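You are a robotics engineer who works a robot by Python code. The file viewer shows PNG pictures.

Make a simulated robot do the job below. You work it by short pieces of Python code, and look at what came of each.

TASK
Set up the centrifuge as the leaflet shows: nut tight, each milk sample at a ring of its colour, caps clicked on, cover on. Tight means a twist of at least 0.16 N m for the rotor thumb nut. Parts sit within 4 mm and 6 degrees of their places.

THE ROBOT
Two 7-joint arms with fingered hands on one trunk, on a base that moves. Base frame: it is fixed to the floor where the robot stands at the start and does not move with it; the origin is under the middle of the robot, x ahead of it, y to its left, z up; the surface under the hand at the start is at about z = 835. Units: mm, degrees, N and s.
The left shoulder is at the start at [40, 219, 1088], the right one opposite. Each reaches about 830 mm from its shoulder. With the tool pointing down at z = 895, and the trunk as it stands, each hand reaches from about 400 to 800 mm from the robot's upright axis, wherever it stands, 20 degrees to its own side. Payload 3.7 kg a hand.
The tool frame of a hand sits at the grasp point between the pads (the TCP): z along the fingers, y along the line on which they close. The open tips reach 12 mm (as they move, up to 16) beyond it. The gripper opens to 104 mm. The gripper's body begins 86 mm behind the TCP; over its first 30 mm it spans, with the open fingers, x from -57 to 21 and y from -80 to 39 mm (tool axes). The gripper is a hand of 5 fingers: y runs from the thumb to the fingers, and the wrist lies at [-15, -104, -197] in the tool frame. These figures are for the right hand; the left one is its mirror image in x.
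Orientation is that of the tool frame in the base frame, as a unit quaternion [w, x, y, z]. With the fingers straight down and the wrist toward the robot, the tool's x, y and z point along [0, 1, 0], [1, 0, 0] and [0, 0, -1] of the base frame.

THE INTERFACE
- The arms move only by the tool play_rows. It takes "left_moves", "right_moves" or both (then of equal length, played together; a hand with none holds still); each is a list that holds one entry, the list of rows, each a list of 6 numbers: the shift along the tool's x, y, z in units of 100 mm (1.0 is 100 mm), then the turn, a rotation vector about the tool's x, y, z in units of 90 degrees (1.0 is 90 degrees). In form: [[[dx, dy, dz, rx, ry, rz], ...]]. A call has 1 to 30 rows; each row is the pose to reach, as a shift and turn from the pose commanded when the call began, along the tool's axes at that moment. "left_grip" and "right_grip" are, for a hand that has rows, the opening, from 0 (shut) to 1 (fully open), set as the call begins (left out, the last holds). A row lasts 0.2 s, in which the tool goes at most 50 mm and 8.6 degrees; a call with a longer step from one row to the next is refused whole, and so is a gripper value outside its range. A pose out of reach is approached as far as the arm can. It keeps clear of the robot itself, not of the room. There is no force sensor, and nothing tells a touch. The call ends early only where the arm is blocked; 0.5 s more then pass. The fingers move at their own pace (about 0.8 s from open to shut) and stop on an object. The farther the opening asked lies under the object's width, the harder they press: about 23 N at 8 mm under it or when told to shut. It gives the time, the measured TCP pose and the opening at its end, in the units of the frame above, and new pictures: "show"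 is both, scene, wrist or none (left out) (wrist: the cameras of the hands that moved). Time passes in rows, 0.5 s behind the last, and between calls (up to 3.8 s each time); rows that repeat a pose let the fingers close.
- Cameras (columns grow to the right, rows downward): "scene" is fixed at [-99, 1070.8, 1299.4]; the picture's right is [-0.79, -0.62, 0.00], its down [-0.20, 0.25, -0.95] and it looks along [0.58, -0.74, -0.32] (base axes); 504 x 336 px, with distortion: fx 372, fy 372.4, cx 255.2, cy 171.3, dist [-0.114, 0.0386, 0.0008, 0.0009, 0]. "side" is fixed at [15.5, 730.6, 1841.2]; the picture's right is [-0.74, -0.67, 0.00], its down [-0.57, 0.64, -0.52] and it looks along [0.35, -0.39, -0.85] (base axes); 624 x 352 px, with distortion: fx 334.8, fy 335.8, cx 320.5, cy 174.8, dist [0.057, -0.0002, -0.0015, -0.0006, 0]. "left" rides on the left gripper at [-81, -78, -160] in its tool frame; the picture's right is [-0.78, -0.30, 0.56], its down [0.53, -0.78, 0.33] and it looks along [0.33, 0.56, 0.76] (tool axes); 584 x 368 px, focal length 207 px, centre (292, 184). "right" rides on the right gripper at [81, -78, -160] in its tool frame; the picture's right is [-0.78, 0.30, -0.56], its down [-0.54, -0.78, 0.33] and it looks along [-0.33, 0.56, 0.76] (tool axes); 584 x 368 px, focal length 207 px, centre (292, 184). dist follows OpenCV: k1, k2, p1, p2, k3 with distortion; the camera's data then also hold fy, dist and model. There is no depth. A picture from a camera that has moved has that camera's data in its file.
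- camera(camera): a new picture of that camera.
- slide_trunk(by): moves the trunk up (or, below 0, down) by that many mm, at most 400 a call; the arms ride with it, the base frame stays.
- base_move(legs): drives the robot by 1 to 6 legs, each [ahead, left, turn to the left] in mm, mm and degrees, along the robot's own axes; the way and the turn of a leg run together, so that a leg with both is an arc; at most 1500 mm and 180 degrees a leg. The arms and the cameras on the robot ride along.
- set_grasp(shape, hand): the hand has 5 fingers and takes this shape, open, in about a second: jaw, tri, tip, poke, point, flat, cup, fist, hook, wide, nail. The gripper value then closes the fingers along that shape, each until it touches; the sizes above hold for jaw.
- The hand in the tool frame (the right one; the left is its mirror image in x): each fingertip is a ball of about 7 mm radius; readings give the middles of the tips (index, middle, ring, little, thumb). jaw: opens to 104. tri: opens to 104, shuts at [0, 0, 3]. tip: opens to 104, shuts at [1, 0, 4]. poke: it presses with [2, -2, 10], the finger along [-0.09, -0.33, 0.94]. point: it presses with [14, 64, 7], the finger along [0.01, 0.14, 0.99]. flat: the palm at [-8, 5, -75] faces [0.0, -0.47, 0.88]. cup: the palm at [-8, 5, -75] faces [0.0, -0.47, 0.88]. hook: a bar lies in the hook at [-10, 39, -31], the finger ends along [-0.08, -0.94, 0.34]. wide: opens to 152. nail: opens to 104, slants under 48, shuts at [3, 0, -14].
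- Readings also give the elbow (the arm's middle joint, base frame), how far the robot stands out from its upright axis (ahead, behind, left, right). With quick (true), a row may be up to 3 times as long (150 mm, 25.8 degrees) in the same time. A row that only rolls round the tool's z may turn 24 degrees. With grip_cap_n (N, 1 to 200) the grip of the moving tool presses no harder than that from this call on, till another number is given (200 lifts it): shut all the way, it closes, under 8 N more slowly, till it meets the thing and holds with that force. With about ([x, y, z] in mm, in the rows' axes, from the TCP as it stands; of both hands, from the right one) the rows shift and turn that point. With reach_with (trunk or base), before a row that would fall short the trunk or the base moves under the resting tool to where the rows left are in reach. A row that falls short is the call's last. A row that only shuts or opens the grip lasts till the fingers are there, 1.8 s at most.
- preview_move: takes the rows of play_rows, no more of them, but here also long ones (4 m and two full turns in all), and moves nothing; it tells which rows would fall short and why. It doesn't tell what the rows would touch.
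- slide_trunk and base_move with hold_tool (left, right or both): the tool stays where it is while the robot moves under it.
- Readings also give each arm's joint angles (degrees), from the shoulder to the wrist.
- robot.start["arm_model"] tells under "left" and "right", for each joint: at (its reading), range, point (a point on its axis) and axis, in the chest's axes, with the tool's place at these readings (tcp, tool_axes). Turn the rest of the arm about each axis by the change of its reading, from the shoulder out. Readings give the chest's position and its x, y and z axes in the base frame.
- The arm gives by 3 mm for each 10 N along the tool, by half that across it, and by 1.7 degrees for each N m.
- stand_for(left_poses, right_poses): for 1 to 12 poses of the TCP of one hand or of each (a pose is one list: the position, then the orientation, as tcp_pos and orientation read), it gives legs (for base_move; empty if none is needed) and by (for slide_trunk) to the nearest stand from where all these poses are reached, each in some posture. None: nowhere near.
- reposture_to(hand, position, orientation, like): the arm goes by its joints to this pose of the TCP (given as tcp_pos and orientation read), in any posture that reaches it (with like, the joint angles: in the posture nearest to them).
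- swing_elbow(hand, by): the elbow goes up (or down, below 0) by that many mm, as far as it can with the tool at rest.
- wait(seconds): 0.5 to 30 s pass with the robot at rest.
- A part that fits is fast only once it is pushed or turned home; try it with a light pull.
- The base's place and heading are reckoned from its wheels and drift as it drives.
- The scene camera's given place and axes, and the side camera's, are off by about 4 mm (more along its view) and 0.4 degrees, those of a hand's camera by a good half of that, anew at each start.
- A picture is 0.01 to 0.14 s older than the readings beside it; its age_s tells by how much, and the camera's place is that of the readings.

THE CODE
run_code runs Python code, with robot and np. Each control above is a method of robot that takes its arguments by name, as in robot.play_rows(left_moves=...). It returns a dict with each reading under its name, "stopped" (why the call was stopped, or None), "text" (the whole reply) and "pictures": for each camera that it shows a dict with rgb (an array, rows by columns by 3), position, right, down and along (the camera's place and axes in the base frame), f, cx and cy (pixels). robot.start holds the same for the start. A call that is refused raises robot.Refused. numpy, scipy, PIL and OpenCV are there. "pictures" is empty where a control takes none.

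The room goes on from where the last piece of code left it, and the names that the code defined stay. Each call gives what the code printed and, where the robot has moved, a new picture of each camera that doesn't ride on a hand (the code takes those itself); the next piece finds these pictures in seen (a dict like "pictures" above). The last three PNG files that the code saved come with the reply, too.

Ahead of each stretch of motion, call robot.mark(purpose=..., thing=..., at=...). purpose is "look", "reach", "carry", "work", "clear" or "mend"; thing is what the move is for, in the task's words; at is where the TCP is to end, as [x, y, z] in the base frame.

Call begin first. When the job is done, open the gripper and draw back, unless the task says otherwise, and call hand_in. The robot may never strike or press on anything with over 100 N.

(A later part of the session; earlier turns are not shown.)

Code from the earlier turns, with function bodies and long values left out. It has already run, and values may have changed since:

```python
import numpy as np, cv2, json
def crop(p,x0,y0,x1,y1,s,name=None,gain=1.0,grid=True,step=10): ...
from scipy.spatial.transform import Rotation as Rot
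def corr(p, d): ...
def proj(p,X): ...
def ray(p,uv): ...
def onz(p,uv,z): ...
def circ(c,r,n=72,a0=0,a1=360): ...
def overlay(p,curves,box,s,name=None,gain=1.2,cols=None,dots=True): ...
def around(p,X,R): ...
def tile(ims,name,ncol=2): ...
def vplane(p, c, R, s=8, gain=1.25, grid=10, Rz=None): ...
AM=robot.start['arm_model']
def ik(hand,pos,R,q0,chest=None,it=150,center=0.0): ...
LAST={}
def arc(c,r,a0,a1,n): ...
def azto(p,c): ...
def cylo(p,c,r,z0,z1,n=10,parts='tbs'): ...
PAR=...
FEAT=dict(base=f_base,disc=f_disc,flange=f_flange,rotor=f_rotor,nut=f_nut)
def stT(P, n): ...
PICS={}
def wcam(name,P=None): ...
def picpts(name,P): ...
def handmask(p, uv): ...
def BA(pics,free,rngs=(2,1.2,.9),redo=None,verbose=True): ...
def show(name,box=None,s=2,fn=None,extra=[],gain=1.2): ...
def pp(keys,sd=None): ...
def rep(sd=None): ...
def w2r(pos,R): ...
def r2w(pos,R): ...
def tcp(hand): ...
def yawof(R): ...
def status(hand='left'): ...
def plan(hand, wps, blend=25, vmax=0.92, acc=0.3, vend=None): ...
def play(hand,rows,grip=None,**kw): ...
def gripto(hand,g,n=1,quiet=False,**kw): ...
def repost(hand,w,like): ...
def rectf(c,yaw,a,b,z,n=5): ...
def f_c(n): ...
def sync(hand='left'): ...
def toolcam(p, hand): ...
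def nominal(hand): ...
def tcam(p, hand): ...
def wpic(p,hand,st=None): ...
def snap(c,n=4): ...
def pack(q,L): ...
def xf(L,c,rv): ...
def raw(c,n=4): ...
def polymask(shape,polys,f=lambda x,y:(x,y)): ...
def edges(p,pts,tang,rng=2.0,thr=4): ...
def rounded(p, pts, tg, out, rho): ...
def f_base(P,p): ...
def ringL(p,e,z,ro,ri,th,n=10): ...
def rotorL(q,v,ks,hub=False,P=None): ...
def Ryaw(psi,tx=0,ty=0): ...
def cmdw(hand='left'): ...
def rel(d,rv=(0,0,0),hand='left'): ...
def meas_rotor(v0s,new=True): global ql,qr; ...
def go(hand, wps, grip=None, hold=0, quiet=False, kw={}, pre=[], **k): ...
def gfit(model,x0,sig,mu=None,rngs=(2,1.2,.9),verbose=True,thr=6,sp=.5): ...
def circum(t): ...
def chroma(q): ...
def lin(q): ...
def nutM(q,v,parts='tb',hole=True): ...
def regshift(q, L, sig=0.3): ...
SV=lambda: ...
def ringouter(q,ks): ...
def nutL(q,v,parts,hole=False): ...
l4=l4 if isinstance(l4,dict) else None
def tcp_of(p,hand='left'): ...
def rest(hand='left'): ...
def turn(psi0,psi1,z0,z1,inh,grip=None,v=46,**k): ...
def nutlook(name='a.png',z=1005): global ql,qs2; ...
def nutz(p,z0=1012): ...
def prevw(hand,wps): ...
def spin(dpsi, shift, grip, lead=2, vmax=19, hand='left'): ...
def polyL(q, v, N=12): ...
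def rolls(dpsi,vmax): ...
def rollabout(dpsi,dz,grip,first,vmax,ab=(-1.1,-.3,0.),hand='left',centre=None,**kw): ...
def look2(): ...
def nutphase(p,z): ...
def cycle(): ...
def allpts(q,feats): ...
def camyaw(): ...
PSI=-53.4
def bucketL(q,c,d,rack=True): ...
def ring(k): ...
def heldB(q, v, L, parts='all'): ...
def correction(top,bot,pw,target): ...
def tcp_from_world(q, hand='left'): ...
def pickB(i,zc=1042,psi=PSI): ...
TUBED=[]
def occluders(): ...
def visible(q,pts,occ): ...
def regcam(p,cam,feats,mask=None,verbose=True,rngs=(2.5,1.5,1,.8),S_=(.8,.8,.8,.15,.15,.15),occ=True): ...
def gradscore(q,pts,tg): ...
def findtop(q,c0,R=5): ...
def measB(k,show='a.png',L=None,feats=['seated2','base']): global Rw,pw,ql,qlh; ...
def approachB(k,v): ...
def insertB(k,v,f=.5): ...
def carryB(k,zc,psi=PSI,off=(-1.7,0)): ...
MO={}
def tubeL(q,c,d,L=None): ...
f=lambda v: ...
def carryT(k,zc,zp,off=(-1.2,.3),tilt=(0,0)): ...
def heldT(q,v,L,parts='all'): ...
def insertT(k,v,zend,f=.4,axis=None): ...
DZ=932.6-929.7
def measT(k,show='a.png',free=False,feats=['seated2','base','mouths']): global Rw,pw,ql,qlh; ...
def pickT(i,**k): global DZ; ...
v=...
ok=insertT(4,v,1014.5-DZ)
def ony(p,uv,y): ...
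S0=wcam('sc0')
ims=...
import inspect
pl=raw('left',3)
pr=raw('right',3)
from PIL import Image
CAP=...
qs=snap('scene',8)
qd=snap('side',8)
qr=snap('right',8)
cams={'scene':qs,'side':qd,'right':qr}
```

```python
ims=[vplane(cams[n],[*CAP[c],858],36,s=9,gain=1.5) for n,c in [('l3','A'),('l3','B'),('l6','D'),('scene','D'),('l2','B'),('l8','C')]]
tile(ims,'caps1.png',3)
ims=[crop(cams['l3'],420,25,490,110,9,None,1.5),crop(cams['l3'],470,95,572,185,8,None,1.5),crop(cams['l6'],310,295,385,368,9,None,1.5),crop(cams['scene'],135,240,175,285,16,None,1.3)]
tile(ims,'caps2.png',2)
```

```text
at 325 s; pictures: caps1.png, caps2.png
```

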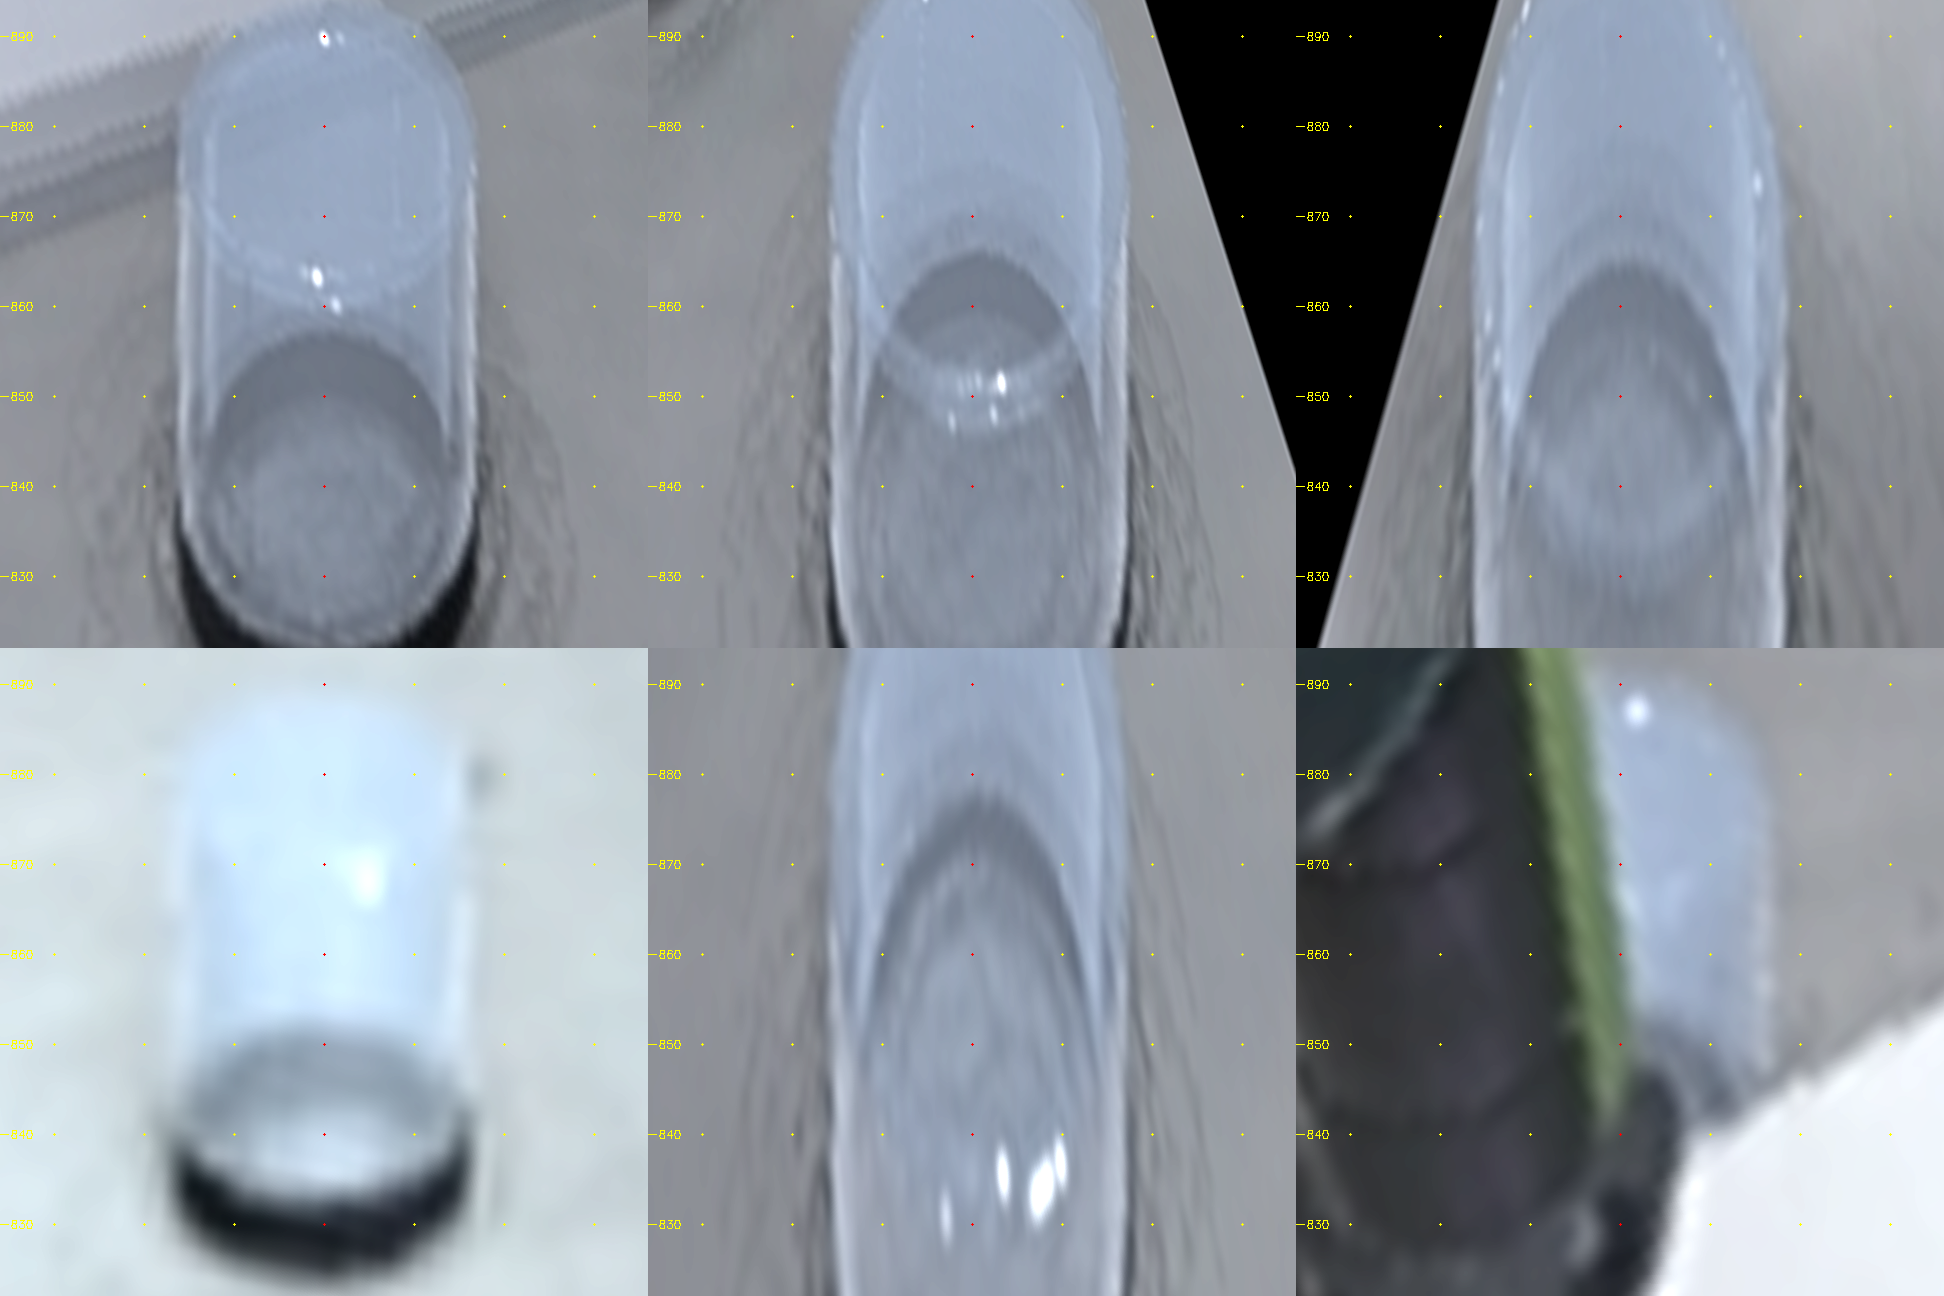

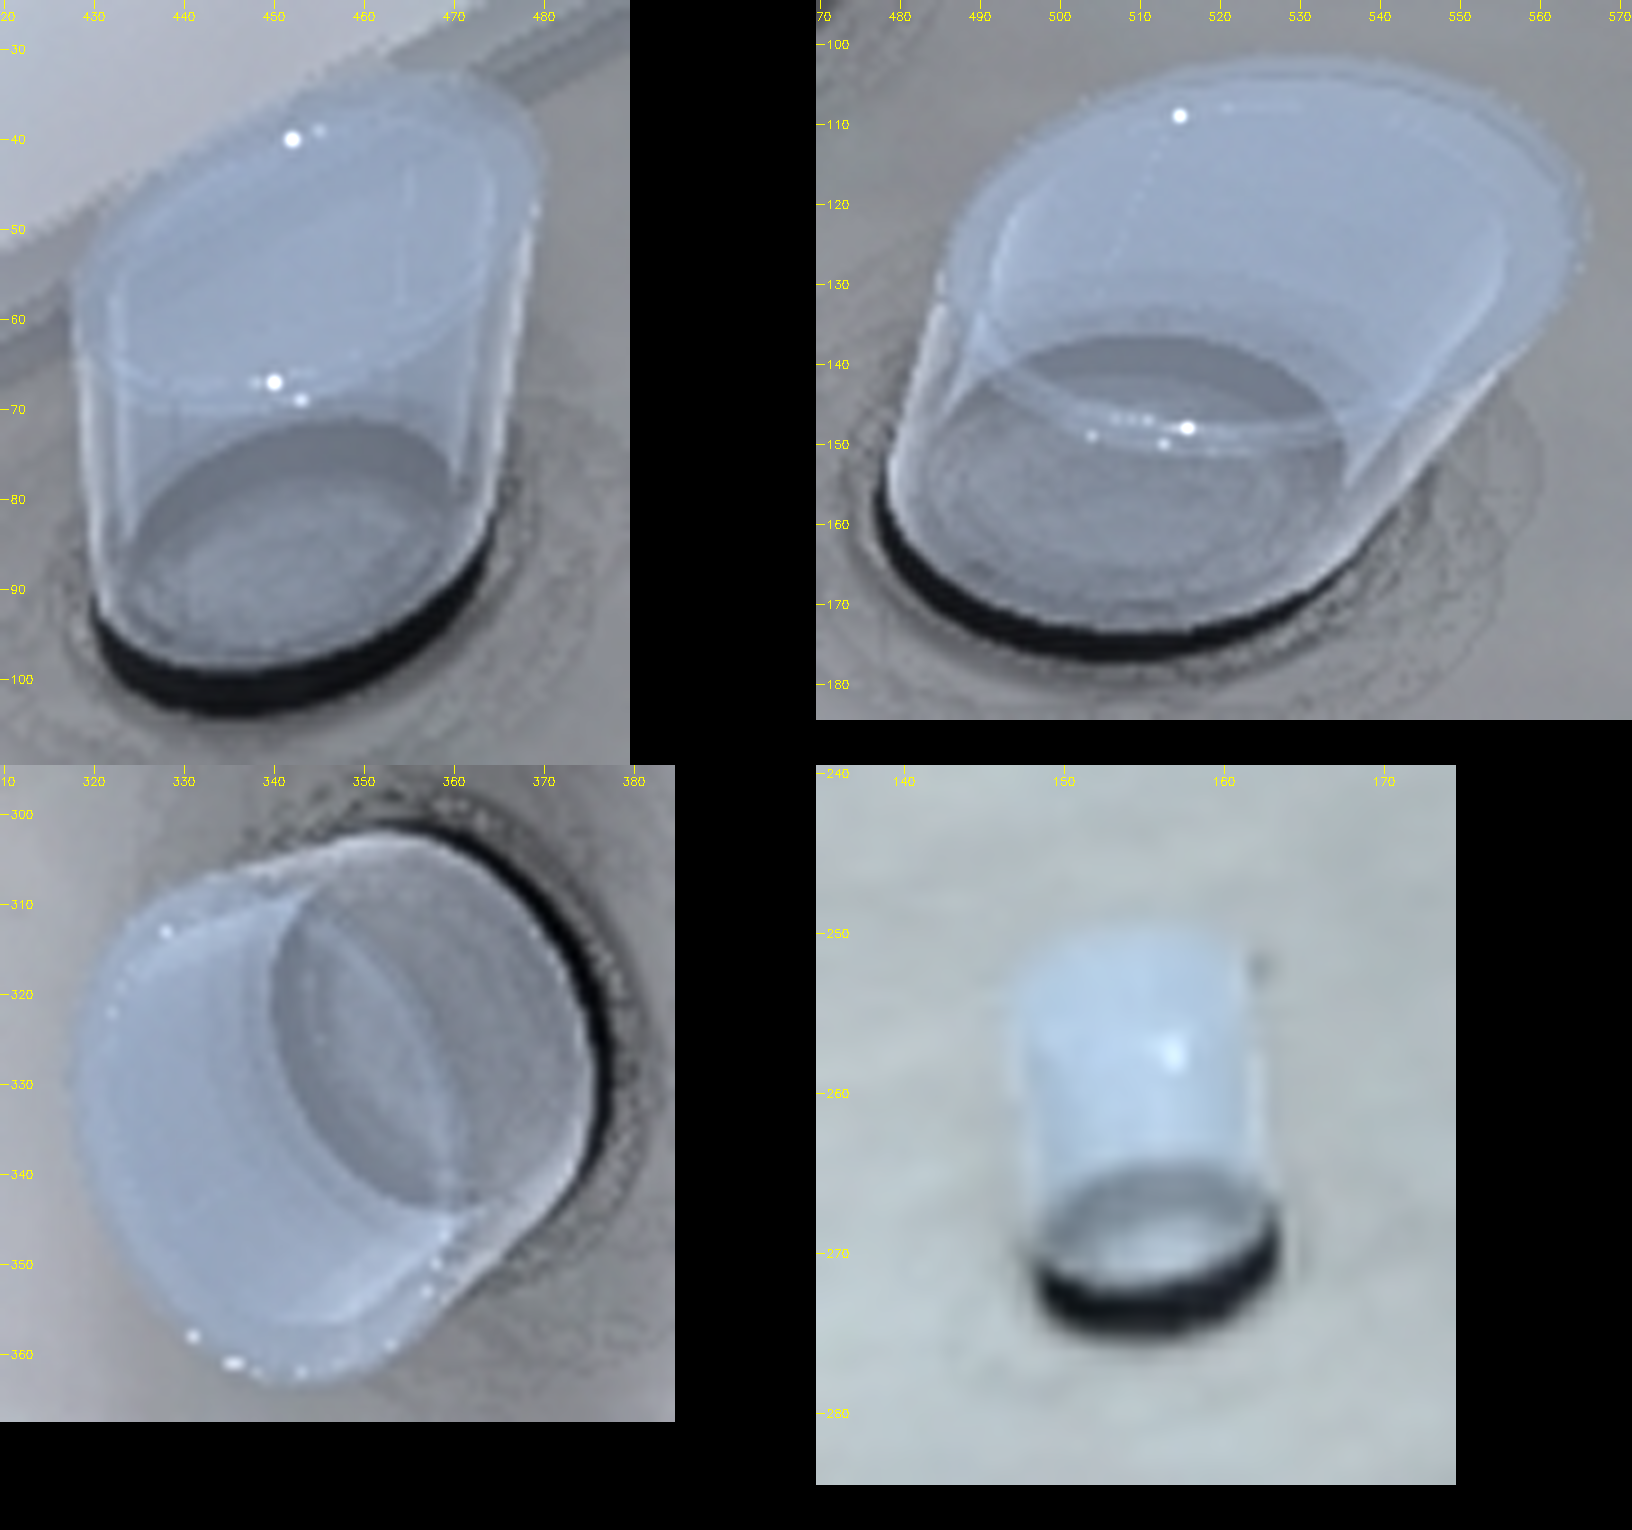

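```python
from scipy.optimize import least_squares
def px(P,x0,y0,s,ox=0,oy=0): return (np.array(P,float)-[ox,oy])/s+[x0,y0]-.5
OB={'A':(cams['l3'],lambda P:px(P,420,25,9),dict(lo=[(95,625),(105,665),(140,697),(190,713),(240,717),(300,708),(360,688),(420,650),(465,600),(490,555)],up=[(100,600),(130,640),(180,665),(240,672),(300,665),(360,645),(420,610),(465,560),(490,515)],top=[(72,280),(110,215),(200,160),(300,105),(380,72),(450,72),(510,105),(540,170)],inn=[(135,550),(180,490),(250,440),(330,420),(400,428),(445,465)])),
'B':(cams['l3'],lambda P:px(P,470,95,8,816),dict(lo=[(874,500),(890,560),(930,605),(1000,640),(1080,660),(1160,660),(1240,640),(1320,605),(1370,560)],up=[(890,480),(905,535),(950,585),(1020,615),(1100,630),(1180,628),(1260,605),(1330,565)],top=[(945,265),(990,175),(1080,105),(1180,65),(1300,55),(1420,72),(1520,120),(1575,185),(1588,250),(1555,320)],inn=[(945,420),(1010,370),(1090,340),(1170,335),(1250,355),(1320,405),(1347,460)])),
'D':(cams['l6'],lambda P:px(P,310,295,9,0,765),dict(lo=[(380,820),(450,835),(520,880),(570,940),(605,1020),(612,1090),(595,1150)],up=[(400,832),(460,850),(520,905),(565,970),(595,1050),(595,1110)],top=[(210,875),(130,925),(85,1010),(75,1110),(105,1220),(170,1320),(240,1370),(320,1382),(390,1355)],inn=[(320,885),(283,935),(272,1000),(290,1085),(340,1160),(400,1200),(470,1212)]))}
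def res(v):
    r,zu,zt,rt,ri,zi=v[:6]; o=[]
    for i,(n,(q,f,d)) in enumerate(OB.items()):
        c=v[6+2*i:8+2*i]
        for k,(rr,z) in dict(lo=(r,836),up=(r,zu),top=(rt,zt),inn=(ri,zi)).items():
            o+=list(np.linalg.norm(onz(q,f(d[k]),z)[:,:2]-c,axis=1)-rr)
    return np.array(o)
s=least_squares(res,[16.4,841,878,16.2,13.5,843,*CAP['A'],*CAP['B'],*CAP['D']],loss='soft_l1',f_scale=.3)
print(s.x, np.abs(s.fun).mean()); print(np.sqrt(np.diag(np.linalg.inv(s.jac.T@s.jac)))*.25)
print(cams['l3']['position'],cams['l6']['position'])
```

```text
[ 16.38 843.19 880.19  16.25  13.4  843.27 719.56 314.87 639.81 302.02 504.94 661.01] 0.26315573192444974
[0.13 0.21 0.36 0.12 0.16 0.38 0.19 0.11 0.15 0.12 0.11 0.15]
[ 558.51  362.35 1040.26] [ 542.29  588.93 1045.21]
at 325 s; pictures: none, as the robot has not moved
```

```python
CR,CH,CRI,CRIM=16.4,44.2,13.4,7.2
CAP['A']=np.array([719.6,314.9]);CAP['B']=np.array([639.8,302.0]);CAP['D']=np.array([504.9,661.0])
ch=np.array(LAST['chest position']); print(ch, LAST['robot x, y, heading'])
q0=np.array(LAST['left_joint angles'])
for cn in 'DC':
    for psi in(-53,-40,-30,-20,-10,0,10):
        q,err,mg,el=ik('left',np.array([*CAP[cn],873.]),Ryaw(psi),q0,ch,center=.2)
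        print(cn,psi,q.round(0),'err %.1f mg %.0f'%(err,mg),el.round(0))
print(AM['left']['range'])
Image.fromarray(qd['rgb']).resize((1248,704),Image.LANCZOS).save('side_now.png')
Image.fromarray(qs['rgb']).resize((1260,840),Image.LANCZOS).save('scene_now.png')
```

```text
[ -99.8  282.  1086.9] [-100.8, 283.1, -0.5]
D -53 [ 80.  48. -71.  48. 109. -73. -59.] err 0.0 mg 42 [ 162.  724. 1055.]
D -40 [ 80.  54. -75.  59. 104. -63. -40.] err 0.0 mg 52 [ 141.  743. 1058.]
D -30 [ 82.  57. -80.  66.  99. -57. -25.] err 0.0 mg 58 [ 130.  753. 1065.]
D -20 [ 84.  58. -84.  72.  92. -53.  -8.] err 0.0 mg 62 [ 122.  759. 1071.]
D -10 [ 85.  59. -86.  76.  82. -53.   9.] err 0.0 mg 61 [ 119.  761. 1074.]
D 0 [ 86.  59. -87.  80.  73. -55.  26.] err 0.0 mg 60 [ 120.  761. 1076.]
D 10 [ 87.  58. -88.  82.  65. -59.  41.] err 0.0 mg 56 [ 124.  758. 1077.]
C -53 [ 87.  22. -88.  72.  89. -53.  -3.] err 0.0 mg 45 [ 242.  597. 1071.]
C -40 [ 88.  22. -90.  77.  77. -53.  19.] err 0.0 mg 45 [ 241.  599. 1077.]
C -30 [ 89.  21. -91.  80.  69. -56.  35.] err 0.0 mg 44 [ 243.  596. 1080.]
C -20 [ 90.  20. -93.  82.  63. -61.  50.] err 0.0 mg 43 [ 245.  589. 1085.]
C -10 [ 91.  18. -95.  82.  59. -66.  62.] err 0.0 mg 41 [ 248.  577. 1092.]
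C 0 [ 93.  15. -97.  81.  58. -71.  74.] err 0.0 mg 38 [ 251.  563. 1100.]
C 10 [  95.   12. -100.   79.   59.  -75.   84.] err 0.0 mg 35 [ 254.  545. 1109.]
[[-66.0, 170.0], [-23.0, 147.0], [-147.0, 147.0], [2.0, 144.0], [-164.0, 164.0], [-115.0, 115.0], [-172.0, 172.0]]
at 325 s; pictures: side_now.png, scene_now.png
```

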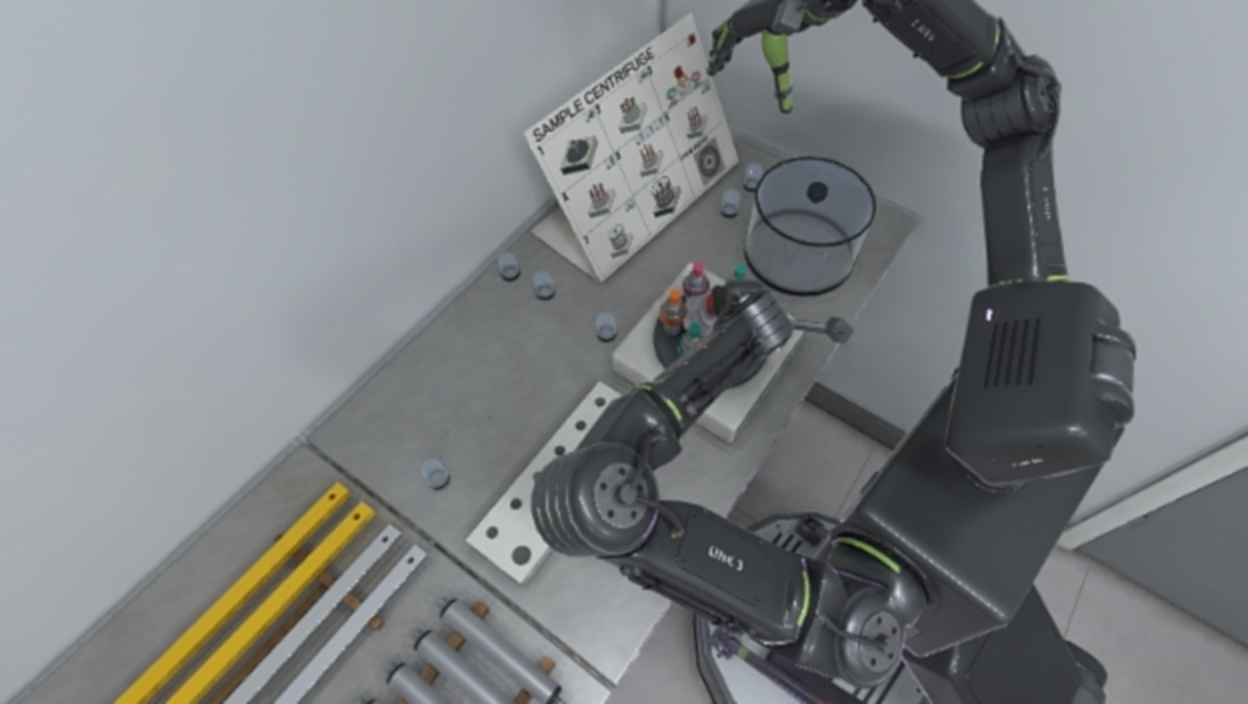

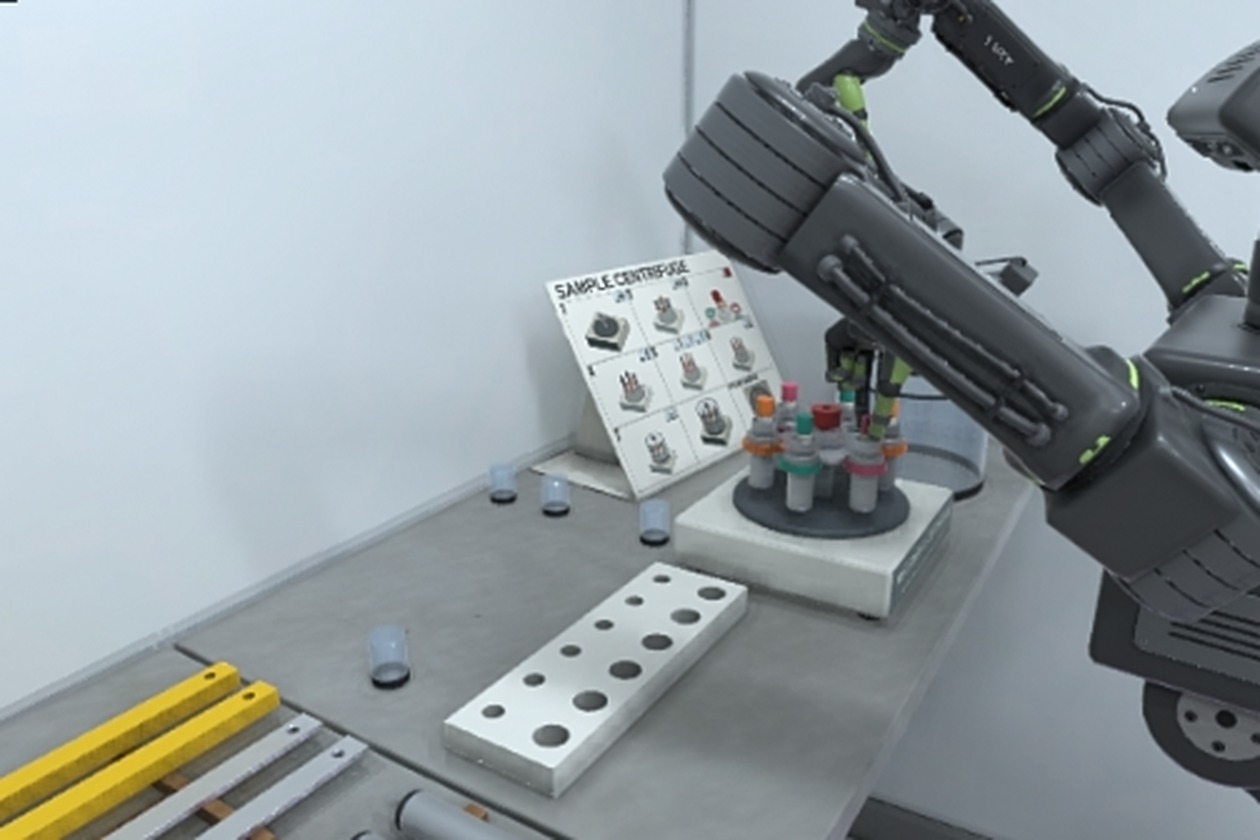

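```python
def capL(q,parts='lu',n=22):
    # cap frame: origin at the bottom centre; q['position'] given in that frame
    az,d=azto(q,[0,0]); h=np.degrees(np.arccos(min(CR/d,.99))); o=[]
    if 'l' in parts: o.append(arc([0,0,0],CR,az-h-8,az+h+8,n))
    if 'u' in parts: o.append(arc([0,0,CRIM],CR,az-h+5,az+h-5,n))
    if 't' in parts: o.append(arc([0,0,CH],CR-.15,az+h-10,az+370-h,n))
    if 'i' in parts: o.append(arc([0,0,CRIM],CRI,az+h+15,az+345-h,n//2))
    if 's' in parts: o+=cylo(q,[0,0],CR,CRIM+2,CH-2,n//2*2,'s')
    return o
def capM(q,v,parts='lu'):
    c=np.array(v[:3],float); rv=[v[3],v[4],0] if len(v)>3 else [0,0,0]
    qq=dict(position=Rot.from_rotvec(-np.radians(rv)).apply(q['position']-c))
    return pack(q,xf(capL(qq,parts),c,rv))
def sample(q,X):
    g=q['rgb'].astype(np.float32).mean(2); uv=proj(q,X).astype(np.float32); sh=uv.shape[:-1]; uv=uv.reshape(-1,sh[-1],2)
    return cv2.remap(g,uv[...,0],uv[...,1],cv2.INTER_LINEAR).reshape(sh)
def coarse(q,c,R=8,st=.5):
    az,d=azto(q,c[:2]); h=np.degrees(np.arccos(min(CR/d,.99)))-8
    g=np.arange(-R,R+.01,st); D=np.stack(np.meshgrid(g,g,[0.],indexing='ij'),-1).reshape(-1,1,3)+np.array(c,float)
    a=lambda z:arc([0,0,z],CR,az-h,az+h,30)[0]
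    sc=(np.minimum(sample(q,D+a(-2.5)),110)*.5+np.minimum(sample(q,D+a(CRIM+2.5)),110)*.5-.5*sample(q,D+a(2))-.5*sample(q,D+a(CRIM-2))).mean(1)
    return D[sc.argmax(),0],sc.max()
def findcap(q,c,verbose=True,R=8):
    c0,s_=coarse(q,[*c,836.],R)
    return gfit(lambda v:capM(q,v),c0,[3,3,.6],rngs=(1.5,1,.9),verbose=verbose)
for n,c in (('l3','A'),('l3','B'),('l6','D')): print(n,c,CAP[c],findcap(cams[n],CAP[c]))
for c in 'ABCDE':
    for n in('scene','side','right'):
        if (n,c) in(('right','D'),('scene','E')): continue
        print(c,n,coarse(cams[n],[*CAP[c],836.],6))
robot.mark(purpose='clear',thing='milk sample',at=[260.,238.,1050.])
c,R=cmdw(); g=CAP['D']
print(len(plan('left',[[c[0],c[1],1050,R],[c[0]+60,c[1]+170,1050,PSI],[*g,950,PSI],[*g,900,PSI]],blend=[20,80,50,0],acc=.26)[0]))
```

```text
gfit [719.53 314.88 836.1 ] ± [0.42 0.16 0.58] n 44 good 39 med 0.18
l3 A [719.6 314.9] [719.53 314.88 836.1 ]
 gfit [639.75 302.14 836.04] ± [0.21 0.17 0.58] n 41 good 38 med 0.19
l3 B [639.8 302. ] [639.75 302.14 836.04]
 gfit [505.   660.88 835.92] ± [0.15 0.18 0.59] n 40 good 36 med 0.11
l6 D [504.9 661. ] [505.   660.88 835.92]
A scene (array([717.6, 317.9, 836. ]), np.float32(53.21676))
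A side (array([719.6, 315.4, 836. ]), np.float32(16.349422))
A right (array([717.6, 313.9, 836. ]), np.float32(38.863823))
B scene (array([637.3, 305.5, 836. ]), np.float32(59.768665))
B side (array([639.3, 302. , 836. ]), np.float32(15.515624))
B right (array([637.8, 301. , 836. ]), np.float32(38.808212))
C scene (array([491.5, 295.5, 836. ]), np.float32(61.767925))
C side (array([493.5, 292.5, 836. ]), np.float32(13.859451))
C right (array([492.5, 291. , 836. ]), np.float32(27.068525))
D scene (array([501.9, 664.5, 836. ]), np.float32(67.494865))
D side (array([503.4, 663. , 836. ]), np.float32(11.319276))
E side (array([509.5, -81. , 836. ]), np.float32(16.532555))
E right (array([508.5, -81. , 836. ]), np.float32(29.60009))
16
at 325 s; pictures: none, as the robot has not moved
```

```python
CAP['C']=np.array([494.3,292.1]);CAP['E']=np.array([510.3,-80.7])
robot.mark(purpose='clear',thing='milk sample',at=[260.,238.,1045.])
c,R=cmdw(); g=CAP['D']+[-1,-.5]
robot.mark(purpose='reach',thing='cap',at=[*map(float,g),869.])
go('left',[[c[0],c[1],1050,R],[c[0]+60,c[1]+170,1050,PSI],[*g,950,PSI],([*g,900,PSI],20)],grip=.46,pre=[[0,0,1],[0,0,1.5]],blend=[20,80,50,0],acc=.24)
pl=raw('left',4); ql=wpic(pl,'left'); pw,Rw=tcp_from_world(ql); print(pw,pw-cmdw()[0])
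v=findcap(ql,CAP['D'])
overlay(ql,[capM(ql,v,'lu')[0][1],capM(ql,v,'tis')[0][1]],(250,160,390,280),8,'a1.png',1.3)
```

```text
18 rows t 330.2 left tcp [503.49 660.48 900.6 ] yaw -53.2 zaxis [ 0.11 -0.33] | cmd [503.9 660.5 900. ] yaw -53.4 w 47.3 stopped None
   tips [[-8.7, 31.5, 4.2], [8.6, 32.0, 4.3], [24.9, -6.9, -55.7], [37.6, -8.2, -61.1], [0.2, -31.7, 2.8]] q [  96.   51. -101.   51.  129.  -67.  -61.]
[504.83 661.55 899.25] [ 0.93  1.05 -0.75]
 gfit [503.49 663.55 835.96] ± [0.27 0.15 0.59] n 42 good 39 med 0.09
at 330 s; pictures: scene, side, a1.png
```

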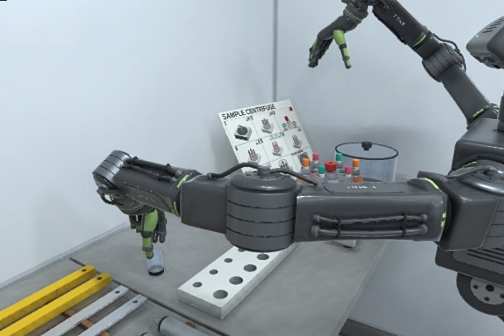

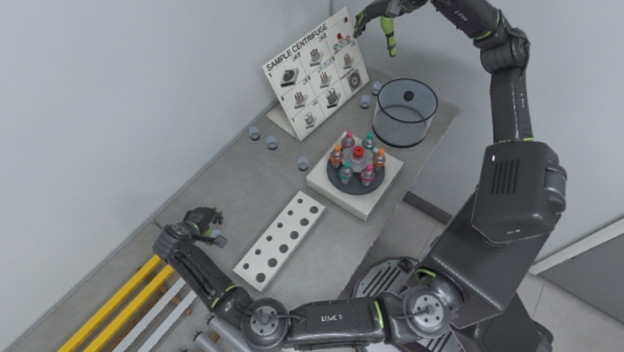

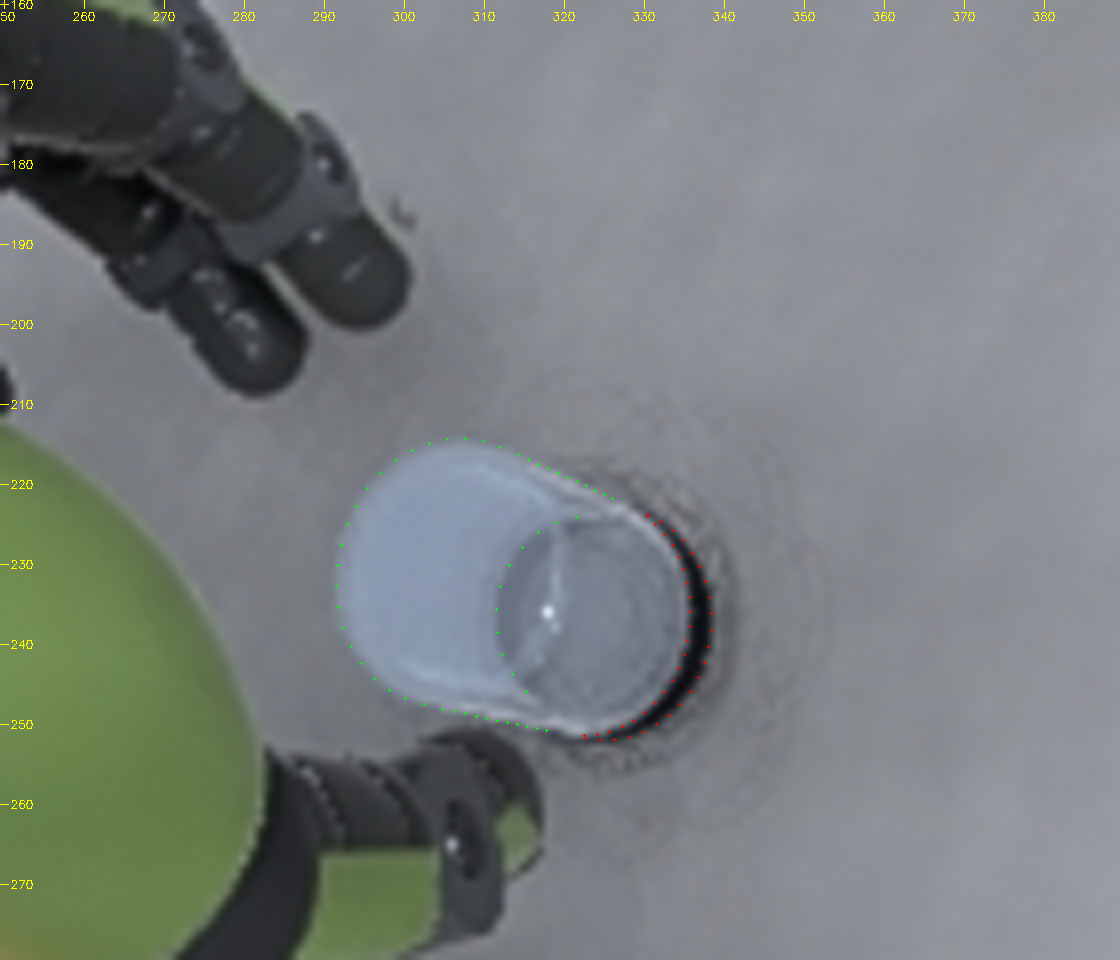

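```python
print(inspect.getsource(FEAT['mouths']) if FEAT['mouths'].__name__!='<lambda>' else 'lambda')
print(MO)
pr=raw('right',12); qr=regcam(pr,'right',['seated2','base'],None)
ims=[]
for k in range(6):
    ims.append(overlay(qr,[circ([*MO[k],993],12.8,24),circ([*MO[k],978],17.5,24),circ([*MO[k],1015],8.4,16)],around(qr,np.array([*MO[k],990.]),30),12,None,1.4))
tile(ims,'a2.png',3)
crop(qr,0,190,180,368,7,'a3.png',1.3)
```

```text
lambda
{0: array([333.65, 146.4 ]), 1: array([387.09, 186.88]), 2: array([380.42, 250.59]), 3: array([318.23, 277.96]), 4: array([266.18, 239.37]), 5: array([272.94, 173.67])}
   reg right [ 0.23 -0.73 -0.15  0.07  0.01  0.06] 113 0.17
at 330 s; pictures: a2.png, a3.png
```

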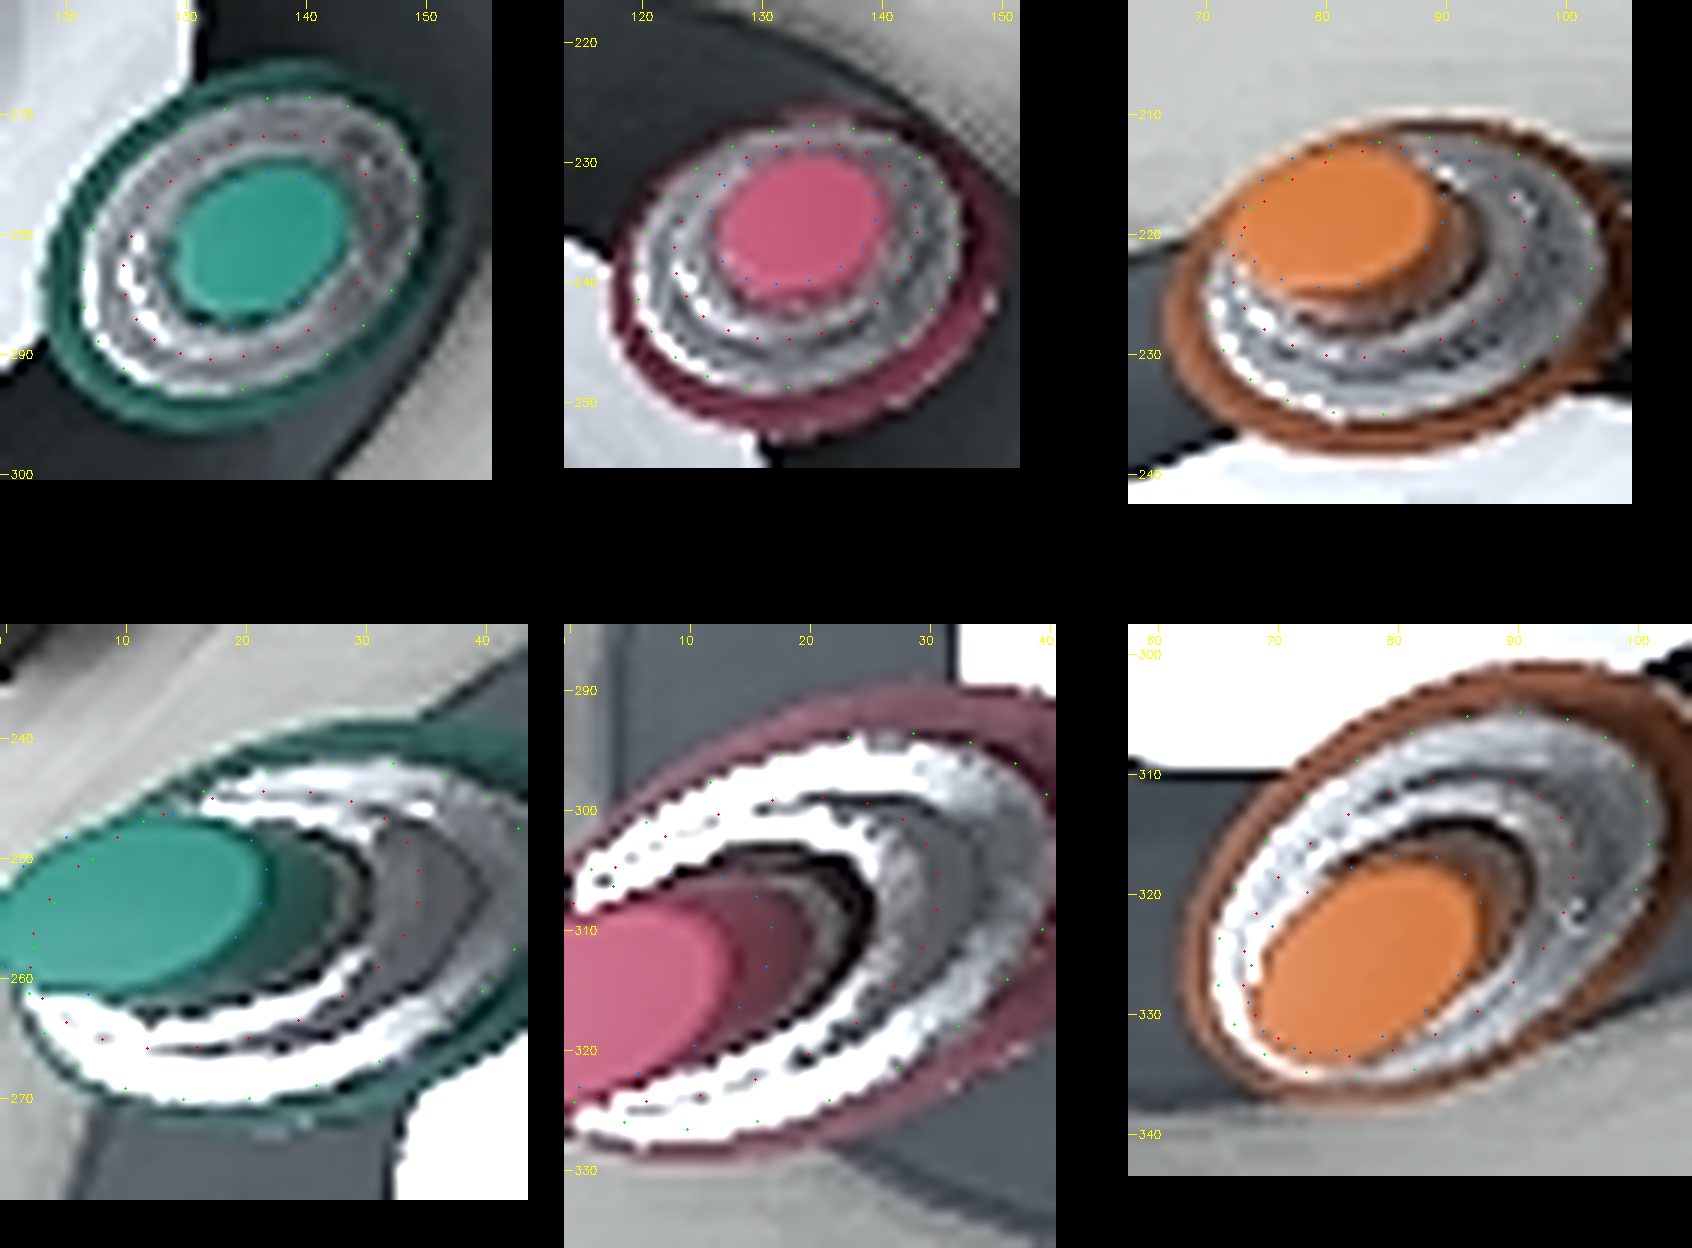

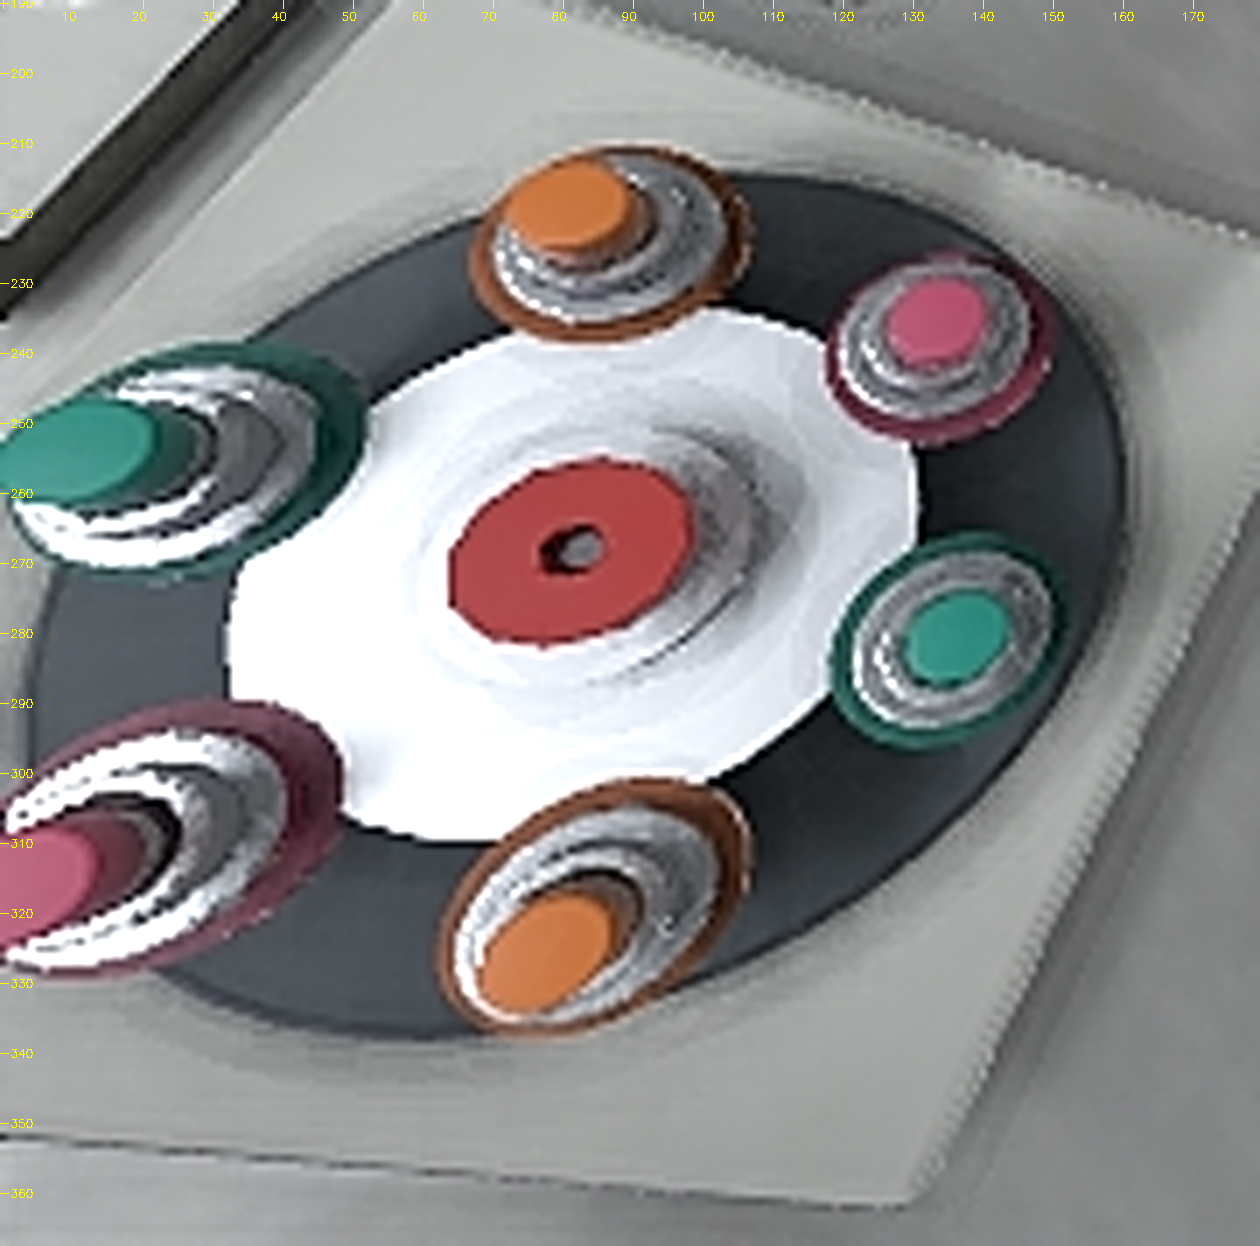

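```python
qs=corr(snap('scene',12),[0,0,0,.1,-.01,0]); qd=snap('side',12)
cur=[np.vstack([circ([*MO[k],1015],8.4,12) for k in range(6)]),np.vstack([circ([*MO[k],993],12.8,16) for k in range(6)])]
tile([overlay(qs,cur,(295,145,365,185),14,None,1.1),overlay(qd,cur,(325,125,390,190),12,None,1.3)],'a4.png',2)
MO2={}
for k in range(6):
    def m(v):
        az,d=azto(qr,v); 
        return pack(qr,[arc([*v,978],17.5,az-130,az+130,40)] if d>60 else [arc([*v,978],17.5,0,360,40)])
    MO2[k]=gfit(m,MO[k],[2,2],rngs=(1.5,1,.8)); print(k,MO2[k]-MO[k],MO2[k]-ring(k))
```

```text
gfit [333.56 146.42] ± [0.2 0.2] n 40 good 28 med 0.25
0 [-0.1   0.01] [-0.15 -0.09]
 gfit [386.7  186.79] ± [0.21 0.24] n 39 good 19 med 0.36
1 [-0.39 -0.09] [-0.5   1.49]
 gfit [380.23 250.09] ± [0.18 0.22] n 38 good 23 med 0.25
2 [-0.19 -0.49] [-0.13 -0.93]
 gfit [318.3  277.46] ± [0.15 0.17] n 38 good 28 med 0.21
3 [ 0.08 -0.5 ] [-1.71 -0.5 ]
 gfit [265.53 239.57] ± [0.13 0.14] n 35 good 33 med 0.12
4 [-0.65  0.19] [-0.99  0.39]
 gfit [272.89 172.84] ± [0.17 0.17] n 40 good 29 med 0.20
5 [-0.05 -0.83] [-0.47 -0.61]
at 330 s; pictures: a4.png
```

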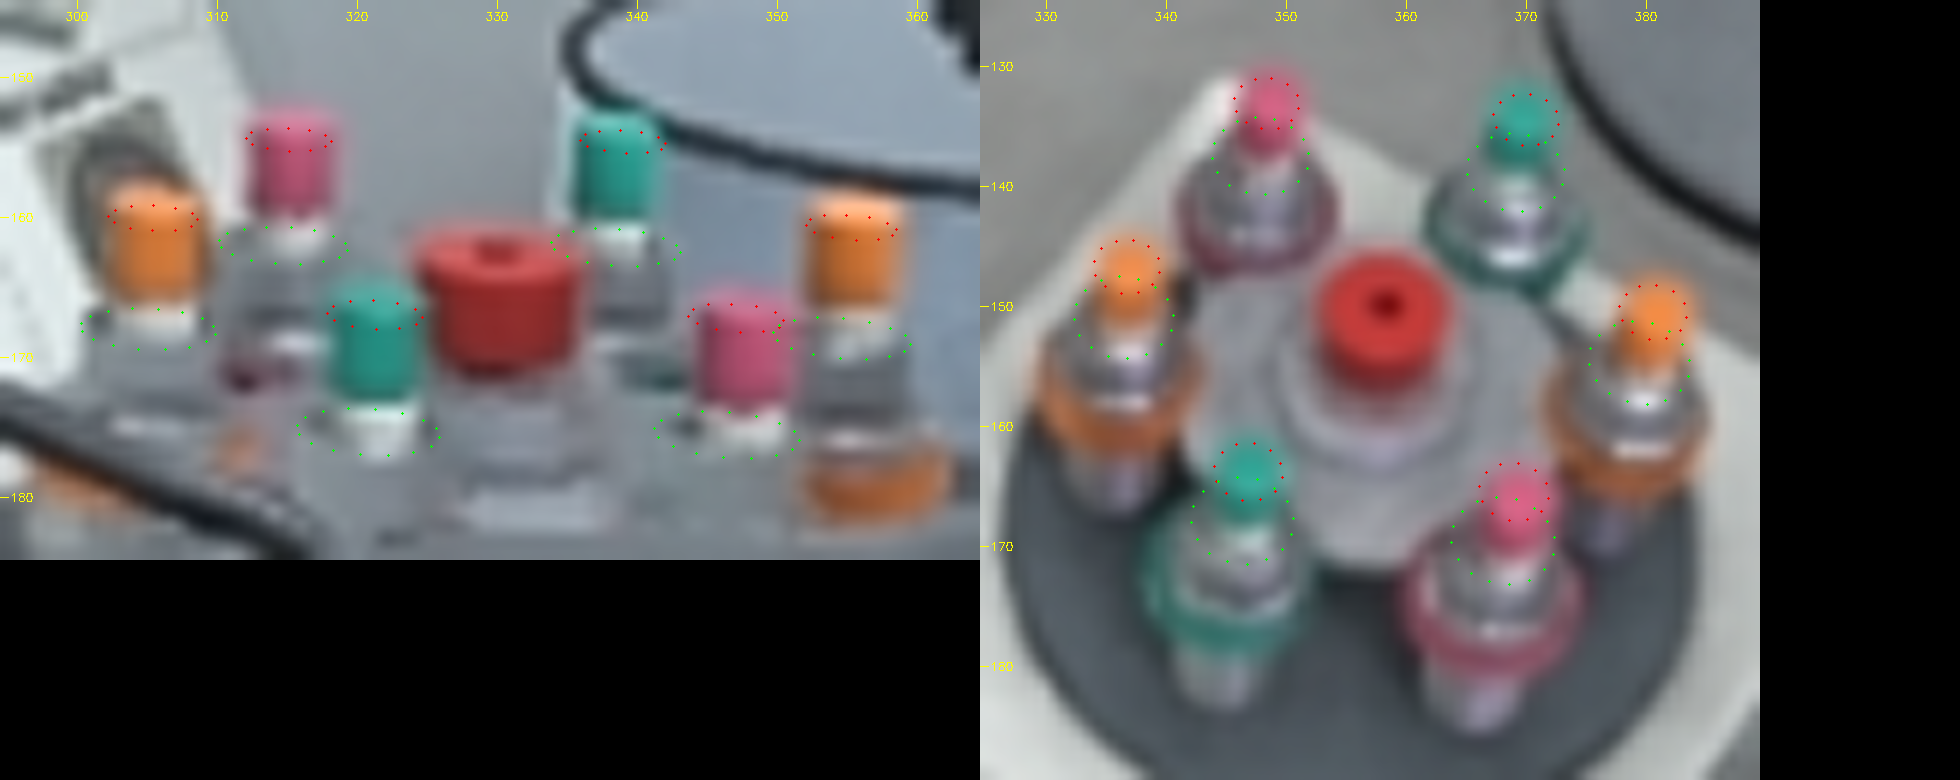

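```python
for k in range(6): MO[k]=.7*MO2[k]+.3*MO[k]
d=v[:2]-pw[:2]-.7*Rw[:2,1]; c=cmdw()[0]; print(d)
go('left',[(rel([*d,-12]),14),(rel([*d,869-c[2]]),10)],acc=.18,blend=8)
pl=raw('left',3); q1=wpic(pl,'left'); p1,R1=tcp_from_world(q1); v1=findcap(q1,v[:2]); print('before',R1.T@(v1-p1),p1)
gripto('left',0.0,1,grip_cap_n=200)
pl=raw('left',4); q2=wpic(pl,'left'); p2,R2=tcp_from_world(q2); v2=findcap(q2,v[:2]); print('after',R2.T@(v2-p2),p2)
tile([overlay(q,[capM(q,w,'lu')[0][1],capM(q,w,'tis')[0][1]],(260,175,360,275),9,None,1.3) for q,w in((q1,v1),(q2,v2))],'a5.png')
```

```text
[-1.76  2.56]
4 rows t 331.4 left tcp [503.7  662.38 869.8 ] yaw -53.2 zaxis [ 0.14 -0.43] | cmd [502.14 663.06 869.  ] yaw -53.4 w 47.3 stopped None
   tips [[-8.7, 31.5, 4.2], [8.6, 32.0, 4.3], [24.9, -6.9, -55.7], [37.6, -8.2, -61.1], [0.2, -31.7, 2.8]] q [  92.   51. -100.   51.  129.  -64.  -62.]
 gfit [504.46 663.19 836.02] ± [0.31 0.15 0.59] n 41 good 37 med 0.11
before [ 0.03 -1.03 33.27] [505.04 662.48 869.3 ]
t 332.7 left tcp [503.6  662.18 870.  ] yaw -53.2 zaxis [ 0.14 -0.43] | cmd [502.14 663.06 869.  ] yaw -53.4 w 24.8 stopped None
   tips [[-8.9, 16.2, 5.0], [9.0, 18.3, 4.2], [24.9, -6.9, -55.7], [37.6, -8.2, -61.1], [-0.1, -24.5, 2.5]] q [  92.   51. -100.   51.  129.  -64.  -62.]
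 gfit [503.47 665.71 836.03] ± [0.3  0.15 0.59] n 41 good 37 med 0.11
after [ 0.93 -3.75 33.56] [504.95 662.27 869.6 ]
at 333 s; pictures: scene, side, a5.png
```

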